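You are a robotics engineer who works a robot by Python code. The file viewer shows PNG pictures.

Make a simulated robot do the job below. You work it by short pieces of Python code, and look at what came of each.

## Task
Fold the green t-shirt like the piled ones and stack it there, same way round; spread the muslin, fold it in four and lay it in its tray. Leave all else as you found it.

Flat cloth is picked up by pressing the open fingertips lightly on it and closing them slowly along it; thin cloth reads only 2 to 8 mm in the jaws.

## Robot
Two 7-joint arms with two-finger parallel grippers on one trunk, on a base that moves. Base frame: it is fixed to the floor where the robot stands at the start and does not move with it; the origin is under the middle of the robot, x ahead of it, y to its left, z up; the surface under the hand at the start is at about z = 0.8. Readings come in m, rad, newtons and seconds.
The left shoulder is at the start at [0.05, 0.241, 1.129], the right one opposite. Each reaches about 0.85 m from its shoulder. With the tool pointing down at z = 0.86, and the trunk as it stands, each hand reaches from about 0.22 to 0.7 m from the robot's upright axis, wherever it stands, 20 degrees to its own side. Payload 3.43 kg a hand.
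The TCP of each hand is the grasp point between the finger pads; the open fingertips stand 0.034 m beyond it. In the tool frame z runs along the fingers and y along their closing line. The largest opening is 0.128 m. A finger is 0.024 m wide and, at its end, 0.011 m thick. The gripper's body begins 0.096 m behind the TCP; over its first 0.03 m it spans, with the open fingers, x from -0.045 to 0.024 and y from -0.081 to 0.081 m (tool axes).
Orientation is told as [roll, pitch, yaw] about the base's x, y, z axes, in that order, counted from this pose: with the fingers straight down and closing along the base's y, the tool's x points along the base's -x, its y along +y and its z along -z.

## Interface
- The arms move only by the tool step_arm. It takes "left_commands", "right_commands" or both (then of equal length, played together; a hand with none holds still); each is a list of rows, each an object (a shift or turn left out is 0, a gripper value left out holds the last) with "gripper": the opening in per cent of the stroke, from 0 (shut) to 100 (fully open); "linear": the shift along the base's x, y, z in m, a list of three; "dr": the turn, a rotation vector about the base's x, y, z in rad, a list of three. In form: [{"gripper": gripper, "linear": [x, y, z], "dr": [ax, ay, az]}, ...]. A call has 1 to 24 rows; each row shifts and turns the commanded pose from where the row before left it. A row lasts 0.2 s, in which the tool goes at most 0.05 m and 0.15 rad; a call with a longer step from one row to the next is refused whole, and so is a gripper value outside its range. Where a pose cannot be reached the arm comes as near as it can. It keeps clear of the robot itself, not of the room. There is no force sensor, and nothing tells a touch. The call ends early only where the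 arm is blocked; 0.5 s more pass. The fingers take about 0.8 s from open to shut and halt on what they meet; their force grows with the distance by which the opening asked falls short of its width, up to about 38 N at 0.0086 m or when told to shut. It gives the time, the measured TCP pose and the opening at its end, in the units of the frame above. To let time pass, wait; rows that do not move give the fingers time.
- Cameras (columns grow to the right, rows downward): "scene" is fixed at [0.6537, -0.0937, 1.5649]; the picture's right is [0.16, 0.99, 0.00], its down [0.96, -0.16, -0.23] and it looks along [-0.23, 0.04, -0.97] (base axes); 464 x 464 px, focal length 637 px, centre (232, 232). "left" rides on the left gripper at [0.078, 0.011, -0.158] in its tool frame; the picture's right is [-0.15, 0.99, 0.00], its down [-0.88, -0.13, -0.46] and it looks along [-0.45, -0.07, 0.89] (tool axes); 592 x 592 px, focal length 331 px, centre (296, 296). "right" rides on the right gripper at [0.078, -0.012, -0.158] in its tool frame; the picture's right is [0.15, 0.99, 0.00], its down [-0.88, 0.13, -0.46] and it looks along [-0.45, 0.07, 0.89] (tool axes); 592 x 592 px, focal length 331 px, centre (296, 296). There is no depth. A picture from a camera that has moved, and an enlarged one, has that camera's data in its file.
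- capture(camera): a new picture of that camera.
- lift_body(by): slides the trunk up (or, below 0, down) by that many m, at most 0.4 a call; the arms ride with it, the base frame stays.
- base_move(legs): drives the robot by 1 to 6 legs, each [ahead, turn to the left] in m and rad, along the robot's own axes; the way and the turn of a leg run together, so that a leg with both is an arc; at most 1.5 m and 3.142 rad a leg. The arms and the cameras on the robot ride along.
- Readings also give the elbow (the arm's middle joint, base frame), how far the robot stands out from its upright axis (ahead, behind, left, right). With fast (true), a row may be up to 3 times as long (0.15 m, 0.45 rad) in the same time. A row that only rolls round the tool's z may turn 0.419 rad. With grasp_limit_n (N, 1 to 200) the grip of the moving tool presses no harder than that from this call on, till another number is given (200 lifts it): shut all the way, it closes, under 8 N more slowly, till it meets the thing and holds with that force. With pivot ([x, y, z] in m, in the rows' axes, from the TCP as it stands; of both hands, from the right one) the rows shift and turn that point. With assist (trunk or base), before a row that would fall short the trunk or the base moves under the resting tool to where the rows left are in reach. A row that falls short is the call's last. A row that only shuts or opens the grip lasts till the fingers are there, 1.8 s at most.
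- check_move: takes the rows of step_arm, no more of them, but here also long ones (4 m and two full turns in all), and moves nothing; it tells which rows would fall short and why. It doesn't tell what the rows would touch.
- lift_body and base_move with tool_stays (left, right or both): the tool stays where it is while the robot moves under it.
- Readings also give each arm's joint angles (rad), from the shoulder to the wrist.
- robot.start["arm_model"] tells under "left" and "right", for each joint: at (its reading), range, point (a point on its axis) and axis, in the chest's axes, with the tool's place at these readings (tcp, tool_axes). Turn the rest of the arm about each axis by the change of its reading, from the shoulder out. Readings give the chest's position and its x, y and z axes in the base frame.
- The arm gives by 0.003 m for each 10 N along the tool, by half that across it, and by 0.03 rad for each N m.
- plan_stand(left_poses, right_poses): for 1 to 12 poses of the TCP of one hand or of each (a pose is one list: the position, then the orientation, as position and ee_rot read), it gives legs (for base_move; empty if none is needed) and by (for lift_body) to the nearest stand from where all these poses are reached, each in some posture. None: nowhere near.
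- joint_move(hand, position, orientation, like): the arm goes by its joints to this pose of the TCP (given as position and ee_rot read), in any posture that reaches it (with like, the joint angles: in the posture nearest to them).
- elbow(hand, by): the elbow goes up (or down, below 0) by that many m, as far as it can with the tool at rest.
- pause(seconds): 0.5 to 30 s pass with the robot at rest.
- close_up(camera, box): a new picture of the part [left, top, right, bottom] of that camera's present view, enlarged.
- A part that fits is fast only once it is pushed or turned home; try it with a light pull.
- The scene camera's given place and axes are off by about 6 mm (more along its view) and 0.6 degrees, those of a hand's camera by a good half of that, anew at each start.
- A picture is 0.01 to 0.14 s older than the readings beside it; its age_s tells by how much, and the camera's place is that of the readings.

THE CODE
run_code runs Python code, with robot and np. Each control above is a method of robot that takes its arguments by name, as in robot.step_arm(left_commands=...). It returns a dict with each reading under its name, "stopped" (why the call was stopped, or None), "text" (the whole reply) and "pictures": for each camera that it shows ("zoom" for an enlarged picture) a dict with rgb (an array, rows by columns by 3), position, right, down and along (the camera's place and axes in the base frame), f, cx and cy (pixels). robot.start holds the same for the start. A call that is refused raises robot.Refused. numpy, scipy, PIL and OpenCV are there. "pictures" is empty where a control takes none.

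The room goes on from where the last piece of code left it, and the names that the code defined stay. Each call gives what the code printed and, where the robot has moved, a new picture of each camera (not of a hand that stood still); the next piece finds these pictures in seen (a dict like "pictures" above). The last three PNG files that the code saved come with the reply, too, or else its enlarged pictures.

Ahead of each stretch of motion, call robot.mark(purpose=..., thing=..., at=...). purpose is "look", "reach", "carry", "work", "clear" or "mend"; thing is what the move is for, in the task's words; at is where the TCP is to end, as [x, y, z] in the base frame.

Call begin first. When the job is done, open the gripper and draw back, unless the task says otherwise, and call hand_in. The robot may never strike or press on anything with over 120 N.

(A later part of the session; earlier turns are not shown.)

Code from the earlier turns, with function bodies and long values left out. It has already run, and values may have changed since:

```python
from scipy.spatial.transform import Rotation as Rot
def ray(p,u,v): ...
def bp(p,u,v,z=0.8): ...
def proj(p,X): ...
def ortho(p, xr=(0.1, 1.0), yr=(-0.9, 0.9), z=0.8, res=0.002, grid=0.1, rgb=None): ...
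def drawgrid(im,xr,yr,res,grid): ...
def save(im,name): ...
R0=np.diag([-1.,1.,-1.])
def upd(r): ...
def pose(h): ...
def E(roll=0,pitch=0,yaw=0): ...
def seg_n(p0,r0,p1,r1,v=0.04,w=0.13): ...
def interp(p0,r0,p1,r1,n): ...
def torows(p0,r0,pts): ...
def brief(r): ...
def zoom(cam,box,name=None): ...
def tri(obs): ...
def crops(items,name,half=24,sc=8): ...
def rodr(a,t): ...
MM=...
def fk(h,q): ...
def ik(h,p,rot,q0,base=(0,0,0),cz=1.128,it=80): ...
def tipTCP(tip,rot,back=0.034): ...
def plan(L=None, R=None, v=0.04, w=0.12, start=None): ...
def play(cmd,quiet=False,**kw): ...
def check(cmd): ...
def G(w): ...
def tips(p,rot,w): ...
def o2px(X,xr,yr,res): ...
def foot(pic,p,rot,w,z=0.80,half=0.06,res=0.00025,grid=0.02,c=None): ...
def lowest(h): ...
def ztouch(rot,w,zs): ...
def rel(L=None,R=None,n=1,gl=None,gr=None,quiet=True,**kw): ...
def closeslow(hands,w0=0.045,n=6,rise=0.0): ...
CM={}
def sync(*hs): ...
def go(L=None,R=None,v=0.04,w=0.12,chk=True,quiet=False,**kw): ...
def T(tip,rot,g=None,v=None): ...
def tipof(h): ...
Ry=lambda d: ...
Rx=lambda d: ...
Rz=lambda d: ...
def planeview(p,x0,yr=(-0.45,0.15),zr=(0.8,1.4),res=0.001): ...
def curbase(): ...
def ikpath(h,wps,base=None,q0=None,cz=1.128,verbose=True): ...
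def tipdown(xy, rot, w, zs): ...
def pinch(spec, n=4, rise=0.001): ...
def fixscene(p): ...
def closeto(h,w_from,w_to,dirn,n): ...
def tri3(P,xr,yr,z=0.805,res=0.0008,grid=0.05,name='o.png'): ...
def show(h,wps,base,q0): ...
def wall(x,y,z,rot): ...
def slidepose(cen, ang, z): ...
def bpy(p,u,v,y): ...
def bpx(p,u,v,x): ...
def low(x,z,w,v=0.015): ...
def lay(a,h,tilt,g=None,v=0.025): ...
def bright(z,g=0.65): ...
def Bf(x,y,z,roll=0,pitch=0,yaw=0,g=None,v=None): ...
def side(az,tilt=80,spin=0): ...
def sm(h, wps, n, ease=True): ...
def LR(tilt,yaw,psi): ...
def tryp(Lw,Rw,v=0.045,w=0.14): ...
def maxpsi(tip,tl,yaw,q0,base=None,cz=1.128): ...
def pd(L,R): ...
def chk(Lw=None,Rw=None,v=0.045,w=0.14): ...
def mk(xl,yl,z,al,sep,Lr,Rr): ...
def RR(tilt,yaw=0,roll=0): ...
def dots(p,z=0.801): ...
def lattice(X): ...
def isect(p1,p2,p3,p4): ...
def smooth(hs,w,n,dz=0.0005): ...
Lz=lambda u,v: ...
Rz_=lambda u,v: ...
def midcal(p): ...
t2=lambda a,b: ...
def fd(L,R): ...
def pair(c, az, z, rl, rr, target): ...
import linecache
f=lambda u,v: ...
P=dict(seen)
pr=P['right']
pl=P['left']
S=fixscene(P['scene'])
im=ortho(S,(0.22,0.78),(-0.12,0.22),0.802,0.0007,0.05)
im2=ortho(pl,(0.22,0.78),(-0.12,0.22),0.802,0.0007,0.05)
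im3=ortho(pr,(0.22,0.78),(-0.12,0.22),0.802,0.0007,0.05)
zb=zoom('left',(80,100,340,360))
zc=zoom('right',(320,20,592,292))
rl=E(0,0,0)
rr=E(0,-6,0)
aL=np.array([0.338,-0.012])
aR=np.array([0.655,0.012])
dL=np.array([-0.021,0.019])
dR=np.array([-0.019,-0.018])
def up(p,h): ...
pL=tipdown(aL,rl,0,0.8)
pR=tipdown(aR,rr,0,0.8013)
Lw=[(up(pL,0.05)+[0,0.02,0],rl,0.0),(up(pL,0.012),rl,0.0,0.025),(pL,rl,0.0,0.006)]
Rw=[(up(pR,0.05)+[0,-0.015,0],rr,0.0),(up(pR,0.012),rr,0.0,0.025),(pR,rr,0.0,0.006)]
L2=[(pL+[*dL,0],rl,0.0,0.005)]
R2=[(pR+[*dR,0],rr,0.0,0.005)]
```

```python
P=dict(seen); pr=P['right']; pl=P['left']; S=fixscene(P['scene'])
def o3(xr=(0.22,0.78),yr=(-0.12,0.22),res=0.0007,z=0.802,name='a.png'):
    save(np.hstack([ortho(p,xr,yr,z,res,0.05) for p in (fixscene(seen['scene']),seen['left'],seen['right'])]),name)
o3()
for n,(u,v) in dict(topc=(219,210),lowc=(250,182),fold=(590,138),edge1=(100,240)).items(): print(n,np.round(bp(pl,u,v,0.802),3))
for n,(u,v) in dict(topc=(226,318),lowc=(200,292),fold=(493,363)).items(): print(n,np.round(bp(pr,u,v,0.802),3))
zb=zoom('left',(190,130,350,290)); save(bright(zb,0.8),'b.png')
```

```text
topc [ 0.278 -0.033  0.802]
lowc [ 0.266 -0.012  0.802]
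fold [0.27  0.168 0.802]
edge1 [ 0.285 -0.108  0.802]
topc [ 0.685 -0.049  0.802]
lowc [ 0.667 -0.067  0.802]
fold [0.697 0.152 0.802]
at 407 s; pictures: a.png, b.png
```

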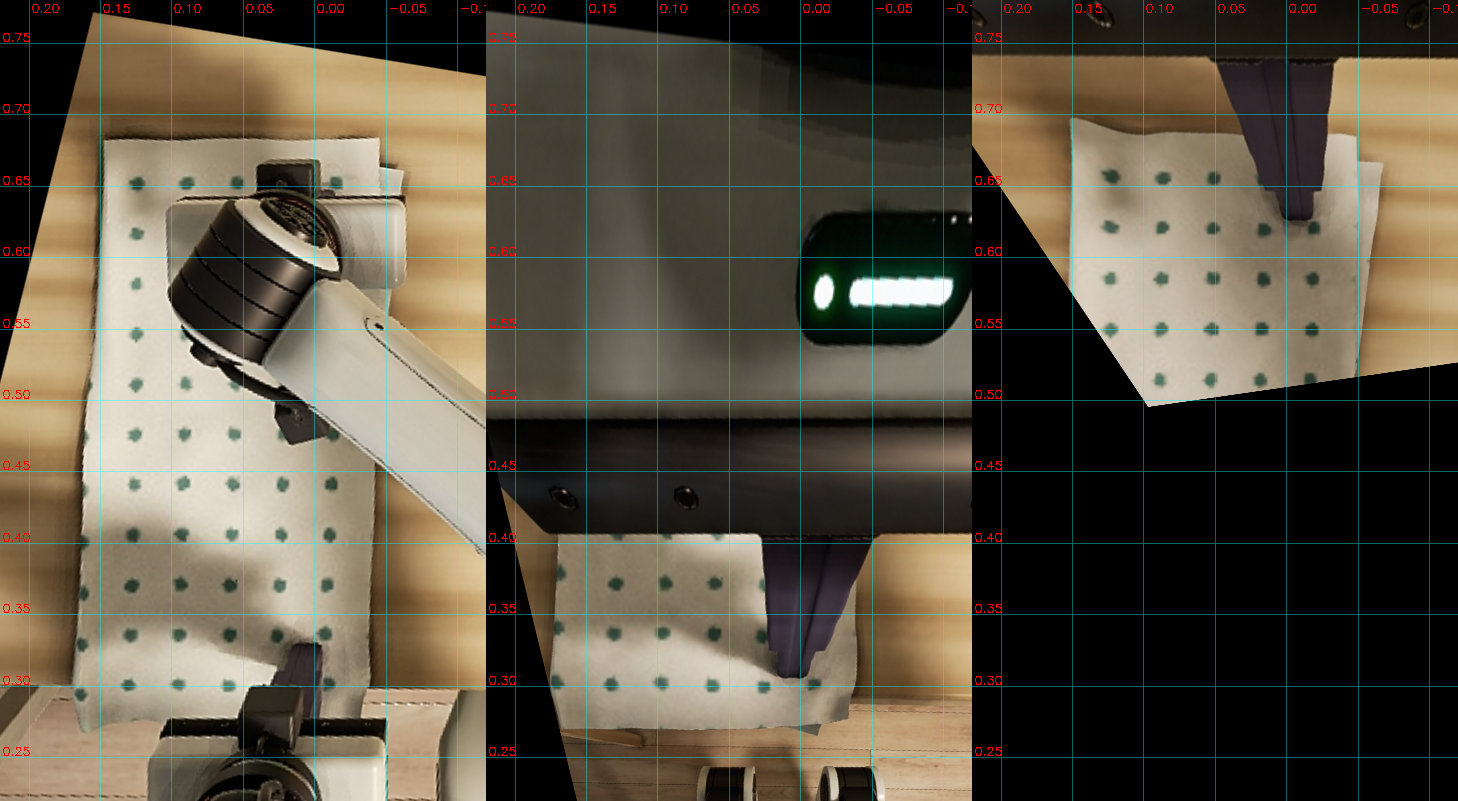

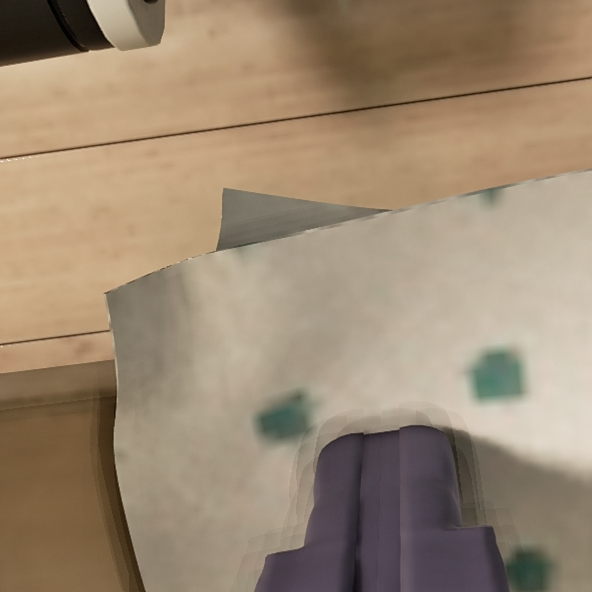

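```python
for j in robot.start['arm_model']['right']['joints'] if 'joints' in robot.start['arm_model']['right'] else []: print(j['range'],end=' ')
print(robot.start['arm_model']['right'].keys() if hasattr(robot.start['arm_model']['right'],'keys') else '')
def CL(th,phi): return Ry(-(90-th))*Rx(phi)*Rz(-90)
def seq(y,phi,sx):
    pts=[(0.25,0.80,10),(0.288,0.80,10),(0.285,0.85,35),(0.265,0.94,60),(0.24,1.04,78),(0.27,1.0,88),(0.37,0.92,95),(0.465,0.83,100)]
    return [T((x+sx,y,z),CL(th,phi)) for x,z,th in pts]
def longrows(h,wps,start=None):
    p,r_=start or CM[h]; rows=[]
    for w in wps:
        rows.append(dict(linear=(np.array(w[0])-p).tolist(),dr=(w[1]*r_.inv()).as_rotvec().tolist())); p,r_=np.array(w[0]),w[1]
    return rows
import io,contextlib
for bx in(-0.06,-0.10,-0.14):
    sx=0.065-bx
    for pl_,pr_ in((-15,30),(-25,40),(-35,50)):
        Lw=[T((0.32,0.01,0.86),E(0,0,0)),T((0.23+sx,0.16,0.88),CL(55,pl_*0.7)*Rz(30))]+seq(0.145,pl_,sx)
        Rw=[T((0.635,-0.005,0.86),E(0,-6,0)),T((0.27+sx,-0.04,0.89),CL(55,pr_*0.7)*Rz(30))]+seq(0.005,pr_,sx)
        t=robot.check_move(left_commands=longrows('left',Lw),right_commands=longrows('right',Rw))['text']
        print(bx,pl_,pr_,t[:420]); print()
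```

```text
dict_keys(['at', 'range', 'point', 'axis', 'slides', 'tcp', 'tool_axes'])
-0.06 -15 30 left hand would fall short: row 2, 3, 4, 5, 6, 7 (row 2: the arm would meet the robot's body; short by 0.148 m and 1.187 rad; another posture of the arm reaches the last pose; with assist the robot looks for a place from which the rows are in reach)
right hand would fall short: row 2, 3, 4, 5, 6, 7 (row 2: joint 4 at its end (1 is at the shoulder); short by 0.036 m and 0.157 rad; another posture of the arm reaches th

-0.06 -25 40 left hand would fall short: row 2, 3, 4, 5, 6, 7 (row 2: the arm would meet the robot's body; short by 0.153 m and 1.257 rad; another posture of the arm reaches the last pose; with assist the robot looks for a place from which the rows are in reach)
right hand would fall short: row 2, 3, 4, 5, 6, 7 (row 2: joint 4 at its end (1 is at the shoulder); short by 0.04 m and 0.175 rad; another posture of the arm reaches the

-0.06 -35 50 left hand would fall short: row 2, 3, 4, 5, 6, 7, 8 (row 2: the arm would meet the robot's body; short by 0.158 m and 1.309 rad; another posture of the arm reaches the last pose; with assist the robot looks for a place from which the rows are in reach)
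right hand would fall short: row 2, 3, 4, 5, 6, 7 (row 2: joint 4 at its end (1 is at the shoulder); short by 0.04 m and 0.175 rad; another posture of the arm reaches 

-0.1 -15 30 left hand would fall short: row 2, 3, 4, 5, 6, 7 (row 2: the arm would meet the robot's body; short by 0.148 m and 1.117 rad; another posture of the arm reaches the last pose; with assist the robot looks for a place from which the rows are in reach)
right hand would fall short: row 2, 3, 4, 5, 6 (row 2: joint 4 at its end (1 is at the shoulder); short by 0.01 m and 0.052 rad; another posture of the arm reaches the la

-0.1 -25 40 left hand would fall short: row 2, 3, 4, 5, 6, 7, 8 (row 2: the arm would meet the robot's body; short by 0.155 m and 1.169 rad; another posture of the arm reaches the last pose; with assist the robot looks for a place from which the rows are in reach)
right hand would fall short: row 2, 3, 4, 5, 6, 7 (row 2: joint 4 at its end (1 is at the shoulder); short by 0.014 m and 0.07 rad; another posture of the arm reaches 

-0.1 -35 50 left hand would fall short: row 2, 3, 4, 5, 6, 7, 8 (row 2: the arm would meet the robot's body; short by 0.16 m and 1.257 rad; another posture of the arm reaches the last pose; with assist the robot looks for a place from which the rows are in reach)
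right hand would fall short: row 2, 3 (row 2: joint 4 at its end (1 is at the shoulder); short by 0.013 m and 0.052 rad; another posture of the arm reaches the last pos

-0.14 -15 30 left hand would fall short: row 2, 3, 4, 5, 6, 7 (row 2: joint 4 at its end (1 is at the shoulder); short by 0.098 m and 0.681 rad; another posture of the arm reaches the last pose; with assist the robot looks for a place from which the rows are in reach)
right hand would fall short: row 3, 4, 5 (row 3: joint 4, 5 at its end (1 is at the shoulder); short by 0.088 m and 0.541 rad; another posture of the arm reaches th

-0.14 -25 40 left hand would fall short: row 2, 3, 4, 5, 6, 7 (row 2: joint 4 at its end (1 is at the shoulder); short by 0.111 m and 0.785 rad; another posture of the arm reaches the last pose; with assist the robot looks for a place from which the rows are in reach)
right hand would fall short: row 3 (row 3: the arm would meet the robot's body; short by 0.016 m and 0.087 rad; another posture of the arm reaches the last pose; wi

-0.14 -35 50 left hand would fall short: row 2, 3, 4, 5, 6, 7, 8 (row 2: joint 4 at its end (1 is at the shoulder); short by 0.124 m and 0.89 rad; another posture of the arm reaches the last pose; with assist the robot looks for a place from which the rows are in reach)
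at 407 s; pictures: scene
```

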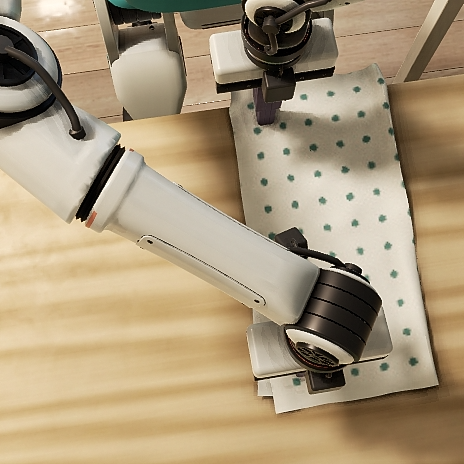

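```python
import re
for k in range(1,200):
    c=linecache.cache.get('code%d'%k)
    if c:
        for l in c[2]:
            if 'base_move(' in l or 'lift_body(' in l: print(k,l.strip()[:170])
print(np.round(MM['left']['rg'].T,2)); print(np.round(MM['right']['rg'].T,2))
print(robot.start['text'][:1500])
def seq2(y,phi,pts): return [T((x,y,z),CL(th,phi)) for x,z,th in pts]
pts=[(0.25,0.80,12),(0.288,0.80,12),(0.288,0.85,45),(0.275,0.94,70),(0.25,1.05,82),(0.27,1.0,88),(0.37,0.92,92),(0.465,0.83,95)]
for bx in(-0.08,-0.12,-0.16):
  for h,y,phis,ys in(('left',0.145,(-15,-35,-50,-60),0.225),('right',0.005,(15,30,45),-0.257)):
    for phi in phis:
        sh=np.array([bx+0.05,ys,1.128]); d=[]
        for w in seq2(y,phi,pts):
            W=w[0]+w[1].apply([0,0,0.27-0.034]); d.append(np.linalg.norm(W-sh))
        print(bx,h,phi,np.round(d,2))
```

```text
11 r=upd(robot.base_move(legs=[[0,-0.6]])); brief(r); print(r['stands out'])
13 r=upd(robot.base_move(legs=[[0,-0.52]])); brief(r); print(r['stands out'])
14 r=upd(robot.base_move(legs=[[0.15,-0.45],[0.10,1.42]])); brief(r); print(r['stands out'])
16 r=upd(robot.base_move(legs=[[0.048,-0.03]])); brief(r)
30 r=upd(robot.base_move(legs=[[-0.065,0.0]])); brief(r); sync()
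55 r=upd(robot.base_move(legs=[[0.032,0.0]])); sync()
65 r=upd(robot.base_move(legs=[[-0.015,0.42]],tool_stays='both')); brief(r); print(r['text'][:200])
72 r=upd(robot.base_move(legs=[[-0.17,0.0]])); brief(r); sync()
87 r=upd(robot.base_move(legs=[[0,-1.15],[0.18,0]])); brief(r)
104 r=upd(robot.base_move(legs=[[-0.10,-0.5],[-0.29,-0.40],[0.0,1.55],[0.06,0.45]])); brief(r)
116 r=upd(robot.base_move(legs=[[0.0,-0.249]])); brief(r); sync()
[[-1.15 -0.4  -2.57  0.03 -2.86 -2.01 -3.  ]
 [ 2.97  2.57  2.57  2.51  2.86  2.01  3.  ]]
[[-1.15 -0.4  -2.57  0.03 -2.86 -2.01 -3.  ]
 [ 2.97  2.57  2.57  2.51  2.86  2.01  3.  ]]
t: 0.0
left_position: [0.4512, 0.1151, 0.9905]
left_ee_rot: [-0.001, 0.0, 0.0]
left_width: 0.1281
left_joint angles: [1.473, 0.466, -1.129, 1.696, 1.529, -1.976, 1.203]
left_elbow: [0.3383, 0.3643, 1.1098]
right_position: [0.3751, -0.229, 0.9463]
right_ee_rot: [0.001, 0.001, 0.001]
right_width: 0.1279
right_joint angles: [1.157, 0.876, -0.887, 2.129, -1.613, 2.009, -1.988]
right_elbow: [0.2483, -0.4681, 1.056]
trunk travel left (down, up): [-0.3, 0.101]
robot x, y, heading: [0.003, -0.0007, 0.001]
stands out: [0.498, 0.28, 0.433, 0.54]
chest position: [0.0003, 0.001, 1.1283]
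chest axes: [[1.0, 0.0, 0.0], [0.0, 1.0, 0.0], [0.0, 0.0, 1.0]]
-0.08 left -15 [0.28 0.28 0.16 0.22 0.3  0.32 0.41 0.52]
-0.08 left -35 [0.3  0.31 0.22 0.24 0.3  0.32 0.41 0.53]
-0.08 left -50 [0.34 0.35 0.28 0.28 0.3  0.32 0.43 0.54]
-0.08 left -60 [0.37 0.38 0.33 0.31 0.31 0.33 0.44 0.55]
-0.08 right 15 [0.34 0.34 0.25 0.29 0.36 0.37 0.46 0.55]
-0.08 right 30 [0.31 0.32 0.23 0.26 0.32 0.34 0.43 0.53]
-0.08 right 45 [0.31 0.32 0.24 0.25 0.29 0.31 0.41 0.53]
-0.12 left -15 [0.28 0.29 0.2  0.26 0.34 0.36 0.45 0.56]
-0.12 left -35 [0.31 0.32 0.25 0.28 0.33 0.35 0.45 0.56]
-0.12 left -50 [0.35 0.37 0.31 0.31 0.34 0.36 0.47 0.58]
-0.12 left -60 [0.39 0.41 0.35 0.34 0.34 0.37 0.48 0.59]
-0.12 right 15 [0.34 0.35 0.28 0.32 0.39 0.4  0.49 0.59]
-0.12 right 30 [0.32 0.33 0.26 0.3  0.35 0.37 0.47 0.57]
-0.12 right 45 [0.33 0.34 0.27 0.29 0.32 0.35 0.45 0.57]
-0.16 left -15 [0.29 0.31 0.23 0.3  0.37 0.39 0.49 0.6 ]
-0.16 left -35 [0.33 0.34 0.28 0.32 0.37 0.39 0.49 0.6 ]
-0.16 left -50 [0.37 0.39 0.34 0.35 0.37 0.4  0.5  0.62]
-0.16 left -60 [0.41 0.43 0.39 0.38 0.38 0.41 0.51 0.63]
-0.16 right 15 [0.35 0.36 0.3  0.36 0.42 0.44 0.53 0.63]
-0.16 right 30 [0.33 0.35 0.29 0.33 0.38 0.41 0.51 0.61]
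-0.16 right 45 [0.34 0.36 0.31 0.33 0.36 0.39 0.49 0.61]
at 407 s; pictures: none, as the robot has not moved
```

```python
from scipy.spatial.transform import Slerp
def mid(a,b,f): return Rot.from_rotvec((b*a.inv()).as_rotvec()*f)*a
def seq3(y,phi,sx):
    pts=[(0.255,0.85,14),(0.255,0.79,12),(0.288,0.80,12),(0.29,0.85,40),(0.28,0.94,68),(0.25,1.05,82),(0.27,1.0,88),(0.37,0.92,92),(0.465,0.83,92)]
    return [T((x+sx,y,z),CL(th,phi)) for x,z,th in pts]
for bx in(-0.11,-0.13,-0.15):
    sx=0.065-bx
    for pl_,pr_ in((-25,30),(-35,35),(-45,45)):
        a=CL(14,pl_); b=CL(14,pr_)
        Lw=[T((0.36,0.06,0.87),E(0,0,0)),T((0.33+sx,0.14,0.87),mid(E(),a,0.4)),T((0.31+sx,0.145,0.86),mid(E(),a,0.8))]+seq3(0.145,pl_,sx)
        Rw=[T((0.635,-0.03,0.87),E(0,-6,0)),T((0.37+sx,-0.03,0.87),mid(E(),b,0.4)),T((0.32+sx,-0.01,0.86),mid(E(),b,0.8))]+seq3(0.005,pr_,sx)
        t=robot.check_move(left_commands=longrows('left',Lw),right_commands=longrows('right',Rw))['text']
        print(bx,pl_,pr_,'|'.join(l[:130] for l in t.split('\n')))
```

```text
-0.11 -25 30 left hand would fall short: row 3, 4, 5, 6, 7, 8, 9, 10 (row 3: joint 4 at its end (1 is at the shoulder); short by 0.03 m and 0.5|right hand would fall short: row 3, 4, 5, 6, 7, 8 (row 3: joint 5 at its end (1 is at the shoulder); short by 0.015 m and 0.157 ra
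-0.11 -35 35 left hand would fall short: row 3, 4, 5, 6, 7, 8, 9, 10 (row 3: joint 4 at its end (1 is at the shoulder); short by 0.035 m and 0.|right hand would fall short: row 4, 5, 6, 7, 8, 9, 10, 11, 12 (row 4: the arm would meet the robot's body; short by 0.032 m and 0.
-0.11 -45 45 left hand would fall short: row 3, 4, 5, 6, 7, 8, 9 (row 3: joint 4 at its end (1 is at the shoulder); short by 0.038 m and 0.873 
-0.13 -25 30 left hand would fall short: row 3, 4, 5, 6, 7, 8, 9, 10, 11 (row 3: joint 4 at its end (1 is at the shoulder); short by 0.022 m an|right hand would fall short: row 3, 4, 5, 6, 7, 8 (row 3: joint 5 at its end (1 is at the shoulder); short by 0.01 m and 0.087 rad
-0.13 -35 35 left hand would fall short: row 3, 4, 5, 6 (row 3: joint 4 at its end (1 is at the shoulder); short by 0.027 m and 0.576 rad; anot|right hand would fall short: row 4, 5, 6, 7, 8, 9, 10, 11, 12 (row 4: the arm would meet the robot's body; short by 0.028 m and 0.
-0.13 -45 45 left hand would fall short: row 3, 4, 5 (row 3: joint 4 at its end (1 is at the shoulder); short by 0.03 m and 0.698 rad; another 
-0.15 -25 30 right hand would fall short: row 4, 5, 6, 7, 8, 9, 10 (row 4: the arm would meet the robot's body; short by 0.07 m and 0.332 rad; 
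-0.15 -35 35 right hand would fall short: row 4, 5, 6, 7, 8, 9, 10, 11, 12 (row 4: the arm would meet the robot's body; short by 0.026 m and 0.
-0.15 -45 45 every row is in reach
at 407 s; pictures: scene
```

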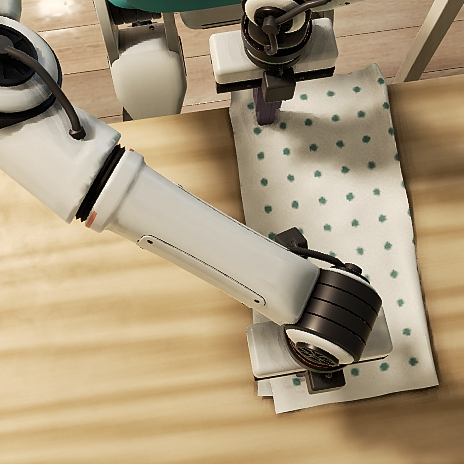

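```python
a=CL(14,-45); b=CL(14,45)
pL0,pR0=tipof('left'),tipof('right')
Lw=[T(pL0+[0.001,0.002,0.02],E(0,0,0),None,0.02),T((0.335,0.09,0.87),E(0,0,-15))]
Rw=[T(pR0+[0,0,0.02],E(0,-6,0),None,0.02),T((0.60,-0.03,0.87),mid(E(),b,0.2))]
ok=chk(Lw,Rw); print(ok)
if ok[0]:
    robot.mark(purpose='reach',thing='the muslin (near end of the strip, for the second fold)',at=T((0.287,0.138,0.80),a)[0].tolist())
    r=go(Lw,Rw,chk=False,quiet=True)
    r=upd(robot.base_move(legs=[[-0.215,0.0]],tool_stays='left')); brief(r); print(r['text'][:200]); sync()
```

```text
(True, '5 rows: every row is in reach')
t 414.2 stopped: None
  left [0.3344, 0.0917, 0.9046] [ -0.1   0.1 -14.8] w 0.0001 q [2.004, 0.38, -2.122, 1.606, 1.986, -1.208, 0.773] elb [0.1749, 0.3251, 1.2407]
  right [0.3822, -0.0414, 0.9021] [16.2 -3.2 -9.7] w 0.0 q [1.855, 0.34, -1.981, 1.463, -1.199, 1.019, -1.979] elb [0.189, -0.3423, 1.2044]
  base [-0.1468, -0.0196, -0.0] chest [-0.1468, -0.0152, 1.1261] [-0.297, 0.104]
t: 414.2
left_position: [0.3344, 0.0917, 0.9046]
left_ee_rot: [-0.001, 0.001, -0.259]
left_width: 0.0001
left_joint angles: [2.004, 0.38, -2.122, 1.606, 1.986, -1.208, 0.773]
left_elbow: [0.1749, 0.32
at 414 s; pictures: scene, right, left
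```

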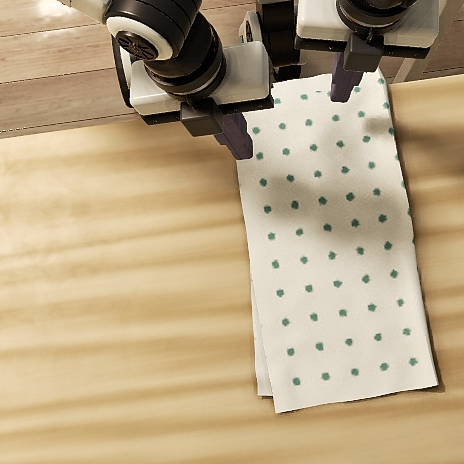

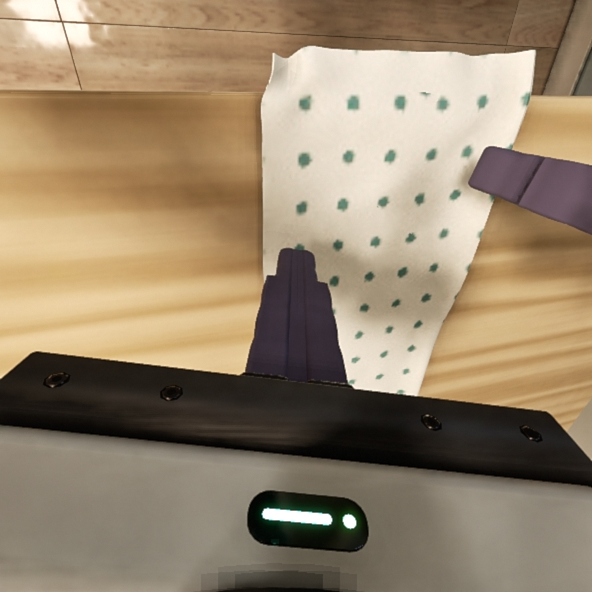

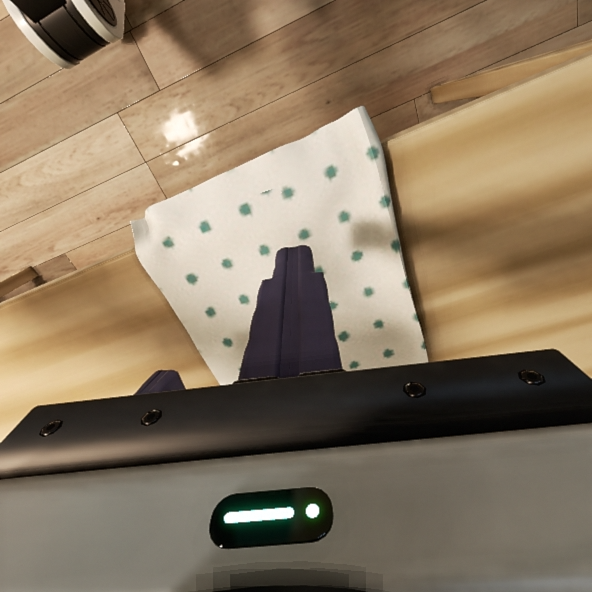

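```python
P=dict(seen); pr=P['right']; pl=P['left']; S=fixscene(P['scene'])
za=zoom('right',(245,20,365,140)); zb=zoom('left',(110,160,230,280)); 
save(np.hstack([bright(za,0.9),bright(zb,0.9)]),'a.png')
print('top open corner',tri([(pr,272,53),(pl,131,221)]))
print('fold corner',tri([(pr,535,50),(pl,361,106)]))
print('dot',tri([(pr,305,103),(pl,168,242)]),tri([(pr,483,102),(pl,331,172)]))
print('edge R',np.round(bp(pr,100,94,0.8),3),np.round(bp(pr,560,99,0.8),3),'edge L',np.round(bp(pl,420,131,0.8),3),np.round(bp(pl,60,284,0.8),3))
print('far',[np.round(bp(S,u,v,0.802),3) for u,v in((275,413),(257,395),(438,385))])
```

```text
top open corner (array([ 0.2723, -0.0284,  0.7941]), [[-0.4, -2.9], [1.3, 1.5]])
fold corner (array([0.2684, 0.1684, 0.8003]), [[0.4, -2.1], [0.8, 1.8]])
dot (array([ 0.2991, -0.0081,  0.7992]), [[-0.3, -3.2], [1.4, 2.0]]) (array([0.3007, 0.1345, 0.8001]), [[0.2, -2.4], [1.0, 2.0]])
edge R [ 0.295 -0.132  0.8  ] [0.301 0.21  0.8  ] edge L [0.298 0.202 0.8  ] [ 0.292 -0.116  0.8  ]
far [array([ 0.683, -0.046,  0.802]), array([ 0.66 , -0.063,  0.802]), array([0.683, 0.147, 0.802])]
at 414 s; pictures: a.png
```

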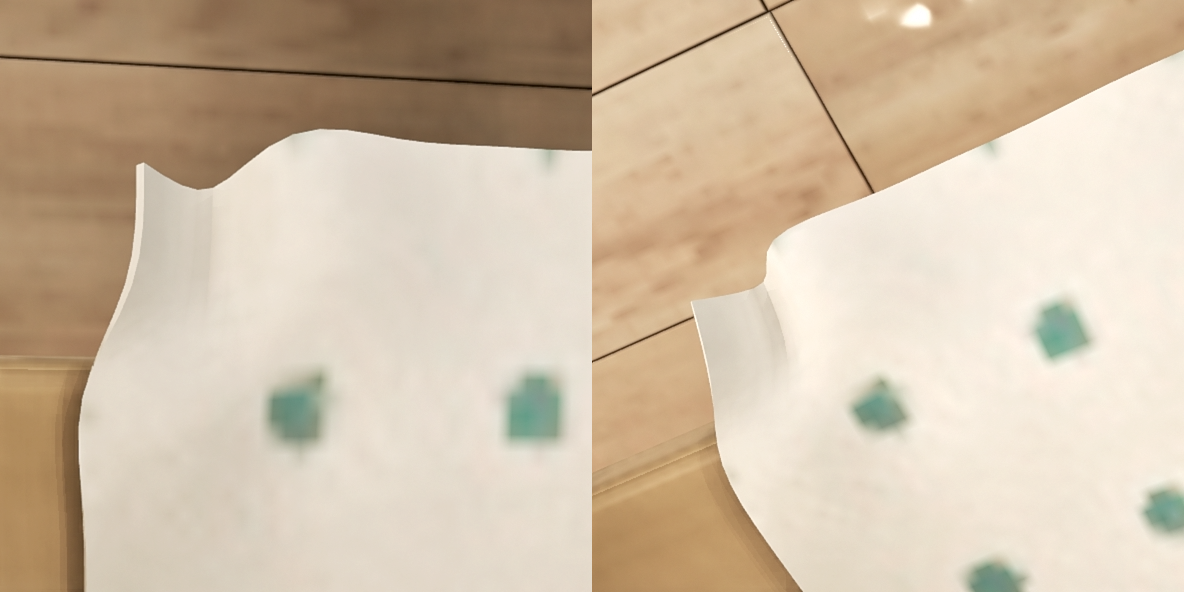

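```python
a=CL(12,-45); b=CL(12,45)
yl,yr=0.138,0.016
def off(phi,d): return np.array([-d*np.cos(np.radians(phi)),-d*np.sin(np.radians(phi)),0])
rl0,rr0=CM['left'][1],CM['right'][1]
Lw=[T((0.33,0.14,0.875),mid(rl0,a,0.4),G(0.01)),T((0.305,0.155,0.865),mid(rl0,a,0.8),G(0.02)),T((0.248,yl+0.02,0.85),a,G(0.04)),T((0.248,yl+0.02,0.795),a,G(0.105),0.025)]
Rw=[T((0.36,-0.025,0.875),mid(rr0,b,0.35),G(0.01)),T((0.315,-0.015,0.865),mid(rr0,b,0.78),G(0.02)),T((0.248,yr-0.02,0.85),b,G(0.04)),T((0.248,yr-0.02,0.795),b,G(0.105),0.025)]
t=robot.check_move(left_commands=longrows('left',Lw+seq3(yl,-45,0)[2:]),right_commands=longrows('right',Rw+seq3(yr,45,0)[2:]))['text']; print(t)
print(chk(Lw,Rw))
# clearance of the gripper body over the table on the way
def bodymin(w):
    Rm=w[1].as_matrix()@R0; c=np.array([[x,y,z] for x in(-0.045,0.024) for y in(-0.081,0.081) for z in(-0.096,-0.126)]+[[0.11,y,z] for y in(-0.035,0.035) for z in(-0.14,-0.19)])
    Pw=w[0]+c@Rm.T; k=Pw[:,0]>0.285
    return np.round(Pw[k,2].min(),3) if k.any() else None
for h,W in(('left',Lw),('right',Rw)): print(h,[bodymin(w) for w in sm(h,W,12,False)])
```

```text
every row is in reach
(True, '21 rows: every row is in reach')
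left [np.float64(0.999), np.float64(0.994), np.float64(1.003), np.float64(1.003), np.float64(0.999), np.float64(1.026), None, None, None, None, None, None]
right [np.float64(0.958), np.float64(0.945), np.float64(0.931), np.float64(0.921), np.float64(0.902), np.float64(0.882), np.float64(1.003), np.float64(0.991), None, None, None, None]
at 414 s; pictures: scene
```

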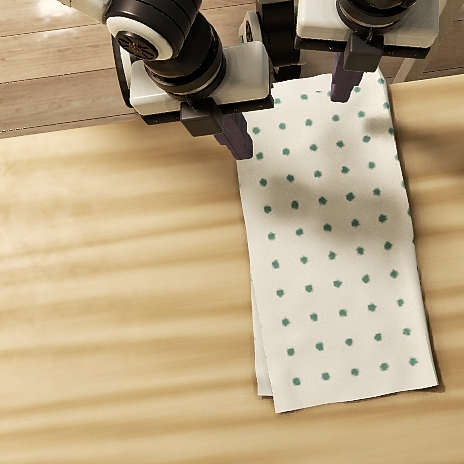

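```python
r=go(Lw,Rw,chk=False)
```

```text
t 419.6 stopped: None
  left [0.2228, 0.1826, 0.8001] [  81.5   -8.4 -134.5] w 0.1047 q [1.031, 1.309, -2.182, 2.035, -1.883, -0.771, 1.34] elb [-0.0232, 0.5188, 1.0653]
  right [0.2246, -0.0271, 0.7987] [ 81.2   8.4 -45.8] w 0.1049 q [-0.29, 0.499, -0.621, 2.101, -2.662, 0.15, -1.698] elb [-0.1596, -0.3949, 0.8539]
  base [-0.1468, -0.0196, -0.0] chest [-0.147, -0.0152, 1.1265] [-0.297, 0.104]
at 420 s; pictures: scene, right, left
```

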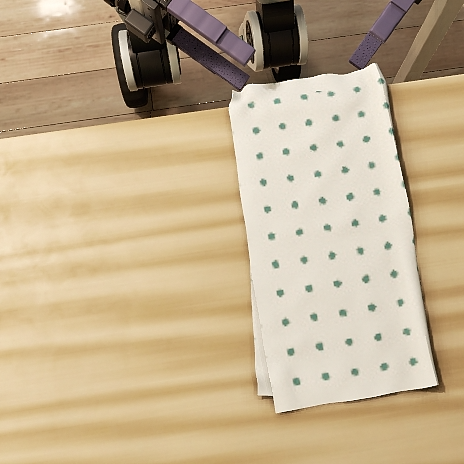

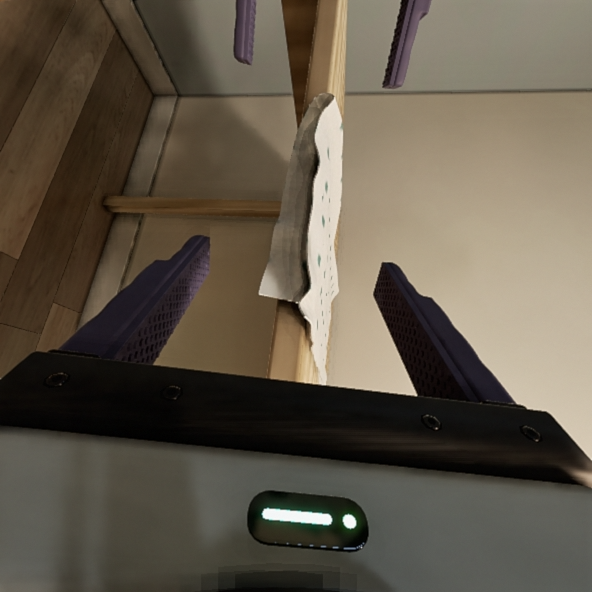

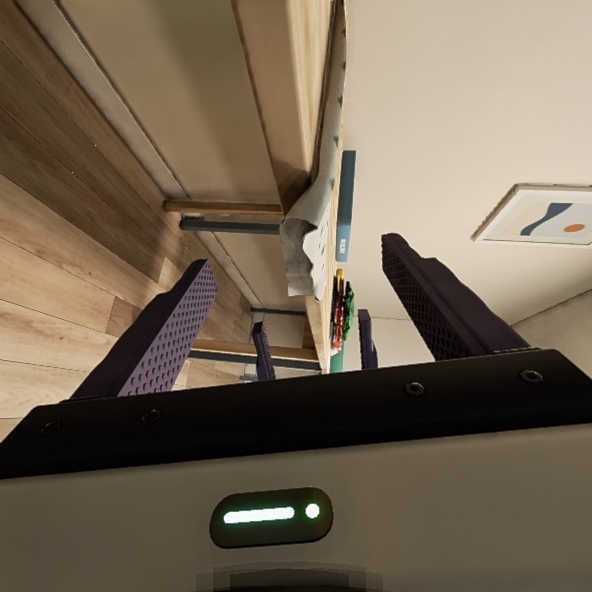

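```python
P=dict(seen); pr=P['right']; pl=P['left']; S=fixscene(P['scene'])
za=zoom('right',(190,80,430,320)); zb=zoom('left',(240,170,380,310)); 
save(np.hstack([bright(za,0.7),bright(zb,0.7)]),'a.png')
print('lower corner',tri([(pr,259,294),(pl,289,295)]))
print('table top edge R',bpx(pr,312,380,0.298),'bottom',bpx(pr,270,378,0.298),' L',bpx(pl,289,0,0.298),bpx(pl,232,0,0.298))
```

```text
lower corner (array([ 0.2803, -0.0116,  0.7652]), [[1.4, 0.3], [-0.9, 0.2]])
table top edge R [ 0.298 -0.067  0.807] bottom [ 0.298 -0.068  0.777]  L [0.298 0.273 0.799] [0.298 0.274 0.78 ]
at 420 s; pictures: a.png
```

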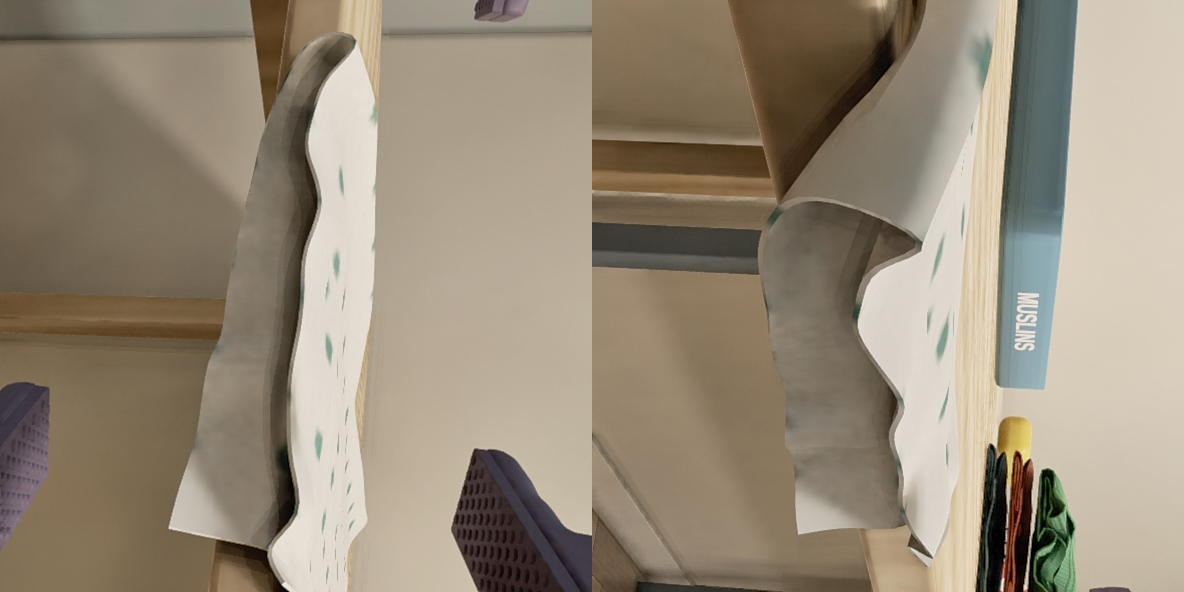

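```python
print('edge dot near fold',tri([(za,272,108),(zb,775-592,214)]))
print('fold tip',tri([(za,355,42),(zb,920-592,245)]))
for u,v in((290,68),(265,125),(250,200),(232,280),(215,350),(197,445)):
    d=ray(za,u,v); o=np.array(za['position'])
    print((u,v),[np.round(o+d*(x-o[0])/d[0],3).tolist() for x in(0.275,0.28,0.285,0.29)])
for u,v in((790,203),(762,245),(770,300),(785,400),(797,530)):
    d=ray(zb,u-592,v); o=np.array(zb['position'])
    print((u,v),[np.round(o+d*(x-o[0])/d[0],3).tolist() for x in(0.275,0.28,0.285,0.29)])
```

```text
edge dot near fold (array([0.2839, 0.1493, 0.7796]), [[5.9, 1.5], [-13.1, 2.1]])
fold tip (array([0.2709, 0.1653, 0.8065]), [[1.9, 0.2], [-4.6, 0.2]])
(290, 68) [[0.275, 0.159, 0.784], [0.28, 0.164, 0.783], [0.285, 0.17, 0.782], [0.29, 0.175, 0.781]]
(265, 125) [[0.275, 0.133, 0.778], [0.28, 0.138, 0.776], [0.285, 0.143, 0.775], [0.29, 0.148, 0.774]]
(250, 200) [[0.275, 0.102, 0.776], [0.28, 0.106, 0.775], [0.285, 0.111, 0.774], [0.29, 0.115, 0.773]]
(232, 280) [[0.275, 0.071, 0.774], [0.28, 0.075, 0.772], [0.285, 0.078, 0.771], [0.29, 0.082, 0.77]]
(215, 350) [[0.275, 0.045, 0.771], [0.28, 0.048, 0.77], [0.285, 0.051, 0.769], [0.29, 0.054, 0.768]]
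(197, 445) [[0.275, 0.013, 0.77], [0.28, 0.015, 0.769], [0.285, 0.018, 0.767], [0.29, 0.02, 0.766]]
(790, 203) [[0.275, 0.169, 0.788], [0.28, 0.16, 0.786], [0.285, 0.152, 0.784], [0.29, 0.143, 0.783]]
(762, 245) [[0.275, 0.156, 0.782], [0.28, 0.147, 0.78], [0.285, 0.138, 0.778], [0.29, 0.128, 0.776]]
(770, 300) [[0.275, 0.137, 0.78], [0.28, 0.127, 0.778], [0.285, 0.117, 0.776], [0.29, 0.107, 0.774]]
(785, 400) [[0.275, 0.093, 0.777], [0.28, 0.081, 0.775], [0.285, 0.069, 0.773], [0.29, 0.057, 0.77]]
(797, 530) [[0.275, 0.005, 0.768], [0.28, -0.011, 0.766], [0.285, -0.027, 0.763], [0.29, -0.044, 0.761]]
at 420 s; pictures: none, as the robot has not moved
```

```python
nup=a.apply([0,1,0]); print(nup,b.apply([0,1,0]))
yl,yr=0.138,0.018
def pad(x,y,z,w,rot,v=0.012): return T(np.array([x,y,z])+nup*w/2,rot,G(w),v)
Lw=[pad(0.270,yl+0.01,0.752,0.10,a,0.02),pad(0.286,yl,0.758,0.088,a),pad(0.286,yl,0.766,0.07,a),pad(0.2855,yl,0.774,0.054,a),pad(0.282,yl,0.783,0.036,a)]
Rw=[pad(0.280,yr-0.008,0.749,0.105,b,0.02),pad(0.303,yr,0.752,0.098,b),pad(0.302,yr,0.765,0.072,b),pad(0.283,yr,0.771,0.06,b),pad(0.281,yr,0.783,0.036,b)]
ok=chk(Lw,Rw); print(ok)
if ok[0]:
    r=go(Lw,Rw,chk=False)
    za=zoom('right',(200,130,420,350)); zb=zoom('left',(220,160,380,320)); 
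    save(np.hstack([bright(za,0.7),bright(zb,0.7)]),'a.png')
    for h in('left','right'): print(h,np.round(tipof(h),4),np.round(CM[h][0]-pose(h)[0],4))
```

```text
[2.07911691e-01 1.52655666e-16 9.78147601e-01] [2.07911691e-01 1.66533454e-16 9.78147601e-01]
(True, '9 rows: every row is in reach')
t 421.8 stopped: None
  left [0.261, 0.1613, 0.8051] [  81.8   -8.6 -134.5] w 0.0357 q [1.061, 1.227, -2.114, 1.998, -1.787, -0.702, 1.33] elb [0.0014, 0.5132, 1.0585]
  right [0.2625, -0.0063, 0.8052] [ 81.4   8.3 -45.6] w 0.0359 q [-0.187, 0.387, -0.604, 2.033, -2.534, 0.248, -1.833] elb [-0.1341, -0.3635, 0.8382]
  base [-0.1468, -0.0196, -0.0] chest [-0.1468, -0.0152, 1.1259] [-0.297, 0.104]
left [0.2845 0.1372 0.8003] [0.0012 0.0007 0.0005]
right [0.286  0.0177 0.8001] [-0.0013  0.0003  0.0004]
at 422 s; pictures: scene, right, left, a.png
```

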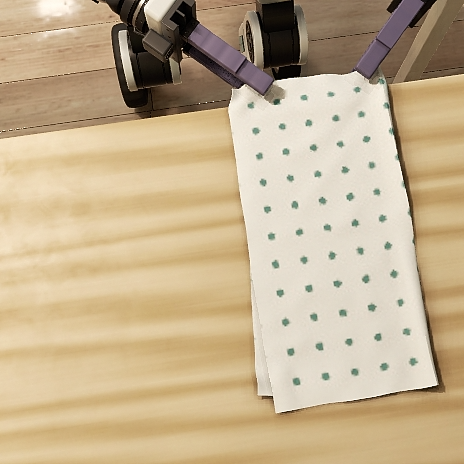

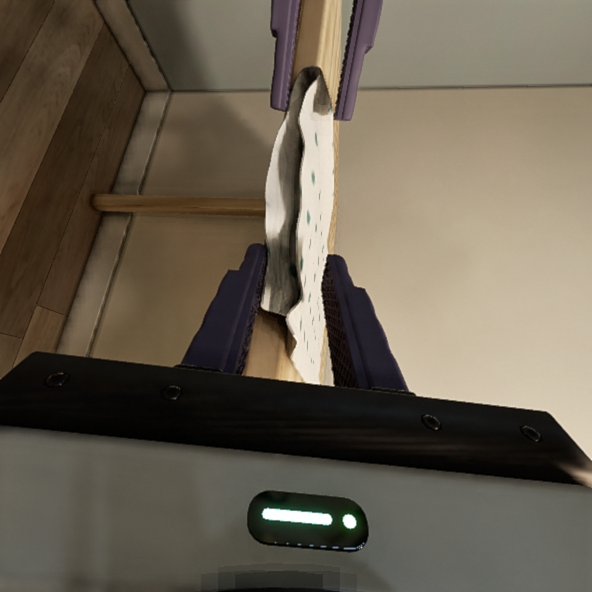

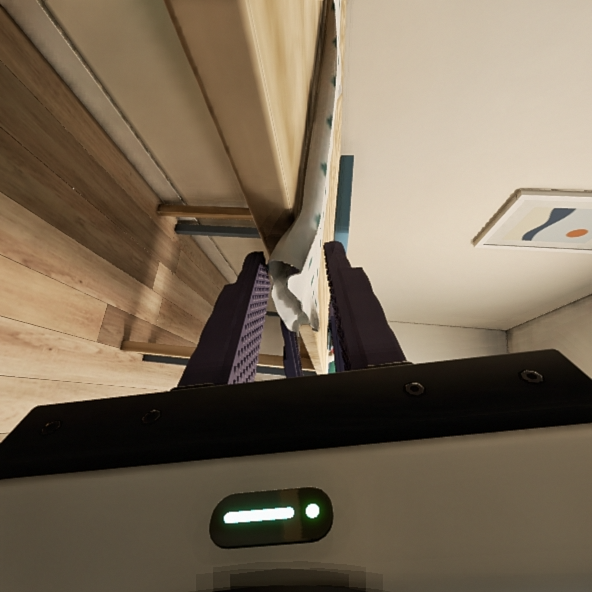

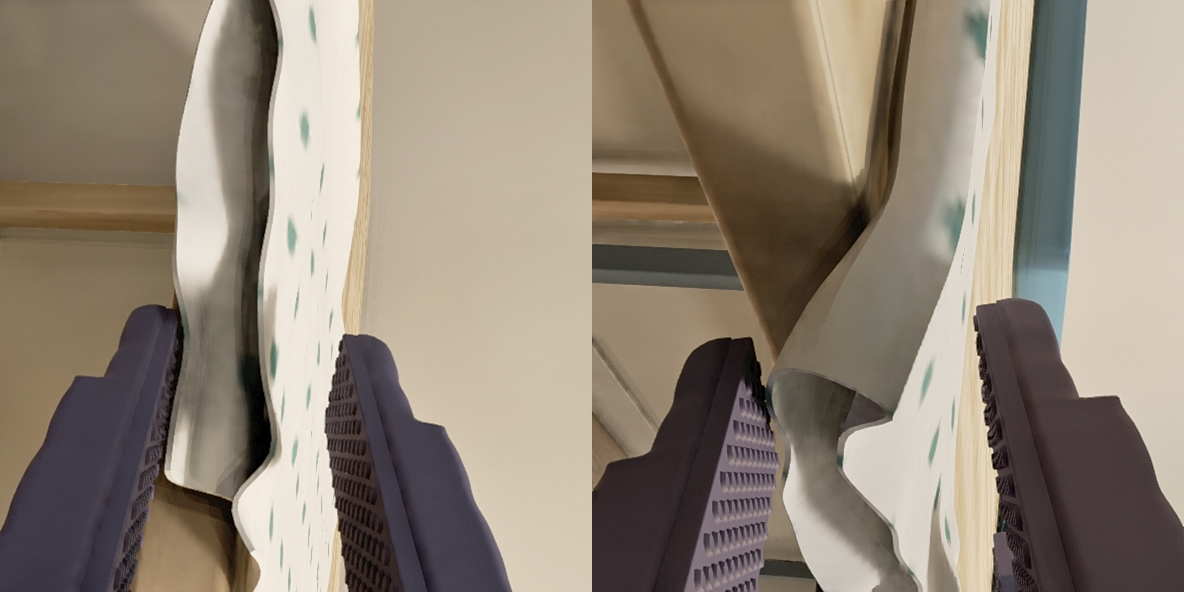

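```python
Lw=[pad(0.283,yl,0.793,0.028,a),pad(0.287,yl,0.802,0.016,a),pad(0.288,yl,0.805,0.004,a),pad(0.288,yl,0.806,0.0,a)]
Rw=[pad(0.281,yr,0.793,0.028,b),pad(0.284,yr,0.802,0.016,b),pad(0.285,yr,0.805,0.004,b),pad(0.285,yr,0.806,0.0,b)]
r=go(Lw,Rw,chk=False,quiet=True)
r=play({'left_commands':[dict(gripper=0.0)],'right_commands':[dict(gripper=0.0)]})
za=zoom('right',(200,160,400,360)); zb=zoom('left',(220,180,380,340)); 
save(np.hstack([bright(za,0.7),bright(zb,0.7)]),'a.png')
zc=zoom('scene',(210,20,410,220)); save(bright(zc,0.9),'b.png')
for h in('left','right'): print(h,np.round(tipof(h),4),np.round(CM[h][0]-pose(h)[0],4))
```

```text
t 423.0 stopped: None
  left [0.264, 0.1627, 0.8108] [  81.8   -8.5 -134.6] w 0.0028 q [1.075, 1.237, -2.107, 2.011, -1.785, -0.686, 1.335] elb [0.0003, 0.51, 1.0624]
  right [0.2614, -0.0051, 0.8126] [ 81.4   8.5 -45.7] w 0.0029 q [-0.201, 0.358, -0.578, 2.049, -2.503, 0.288, -1.881] elb [-0.1387, -0.3576, 0.8342]
  base [-0.1468, -0.0196, -0.0] chest [-0.147, -0.0152, 1.1259] [-0.297, 0.104]
left [0.2875 0.1386 0.806 ] [ 0.0005 -0.0007  0.0002]
right [0.2849 0.0189 0.8075] [ 0.0001 -0.0009 -0.0016]
at 423 s; pictures: scene, right, left, a.png, b.png
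```

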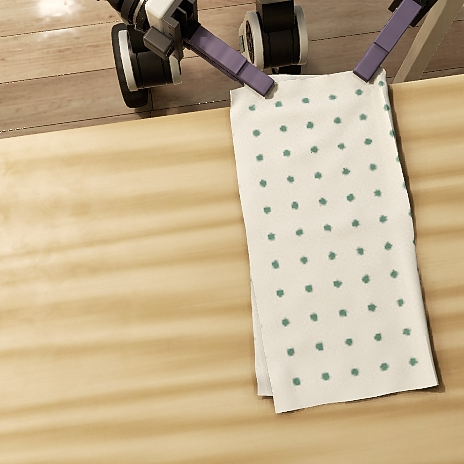

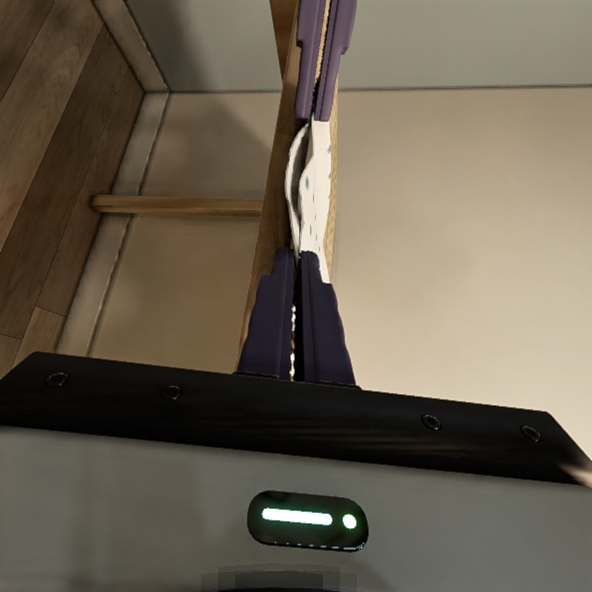

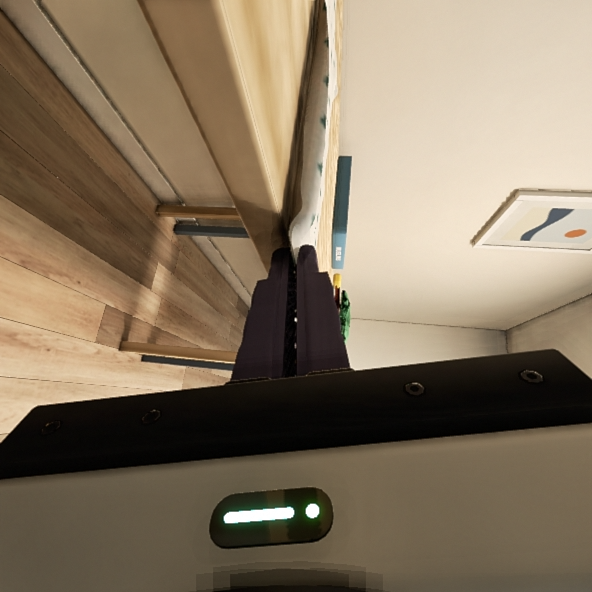

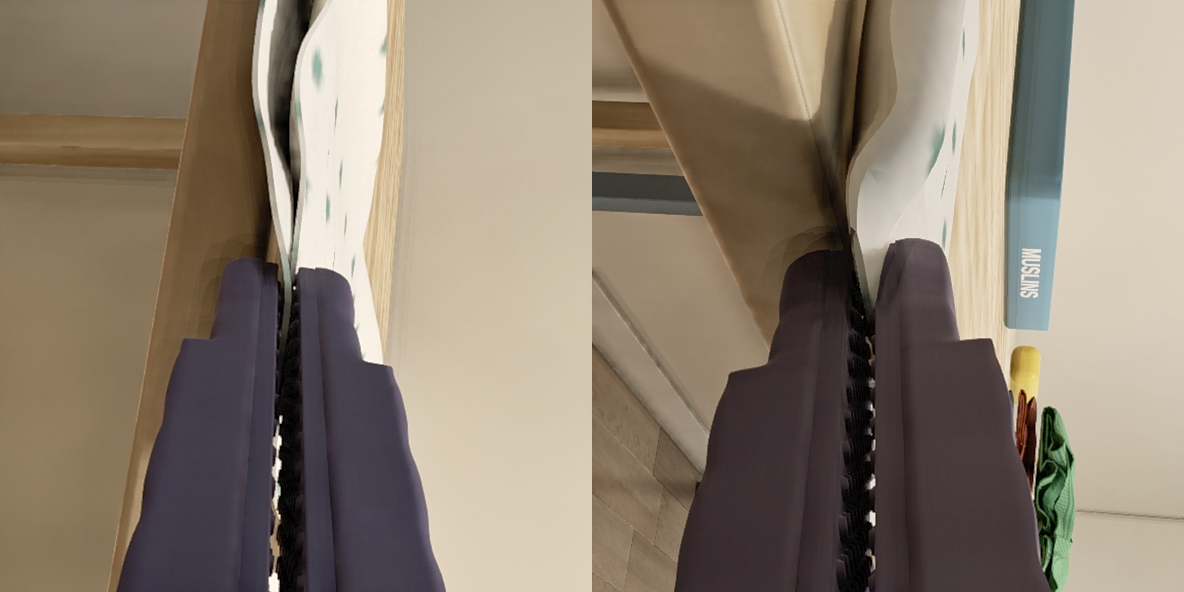

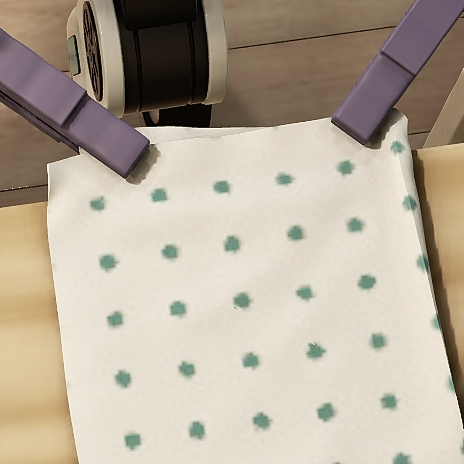

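```python
def both(pts,dy=0.0,g=None,spread=0.0):
    Lw=[T((p[0]+0.0015,yl+dy+spread/2,p[1]),CL(p[2],-45),g) for p in pts]; Rw=[T((p[0]-0.0015,yr+dy-spread/2,p[1]),CL(p[2],45),g) for p in pts]
    return Lw,Rw
Lw,Rw=both([(0.287,0.825,20),(0.288,0.86,42),(0.278,0.94,66),(0.258,1.02,77)],spread=0.001)
Ls,Rs=sm('left',Lw,16),sm('right',Rw,16)
ok=chk(Ls,Rs); print(ok)
if ok[0]:
    robot.mark(purpose='work',thing='the muslin (second fold)',at=T((0.46,yl,0.83),CL(92,-45))[0].tolist())
    r=go(Ls,Rs,v=0.05,w=0.15,chk=False)
```

```text
(True, '16 rows: every row is in reach')
t 426.6 stopped: None
  left [0.2552, 0.1619, 1.0431] [  18.1  -43.5 -102.4] w 0.0028 q [1.948, 1.326, -1.712, 2.093, -0.908, 1.049, 2.157] elb [-0.0089, 0.5194, 1.1591]
  right [0.2519, -0.0056, 1.044] [ 18.1  43.4 -77.2] w 0.0029 q [0.878, 0.178, -0.415, 2.121, -1.92, 1.859, -0.368] elb [0.1519, -0.3039, 0.943]
  base [-0.1468, -0.0196, -0.0] chest [-0.147, -0.0151, 1.1257] [-0.297, 0.104]
at 427 s; pictures: scene, right, left
```

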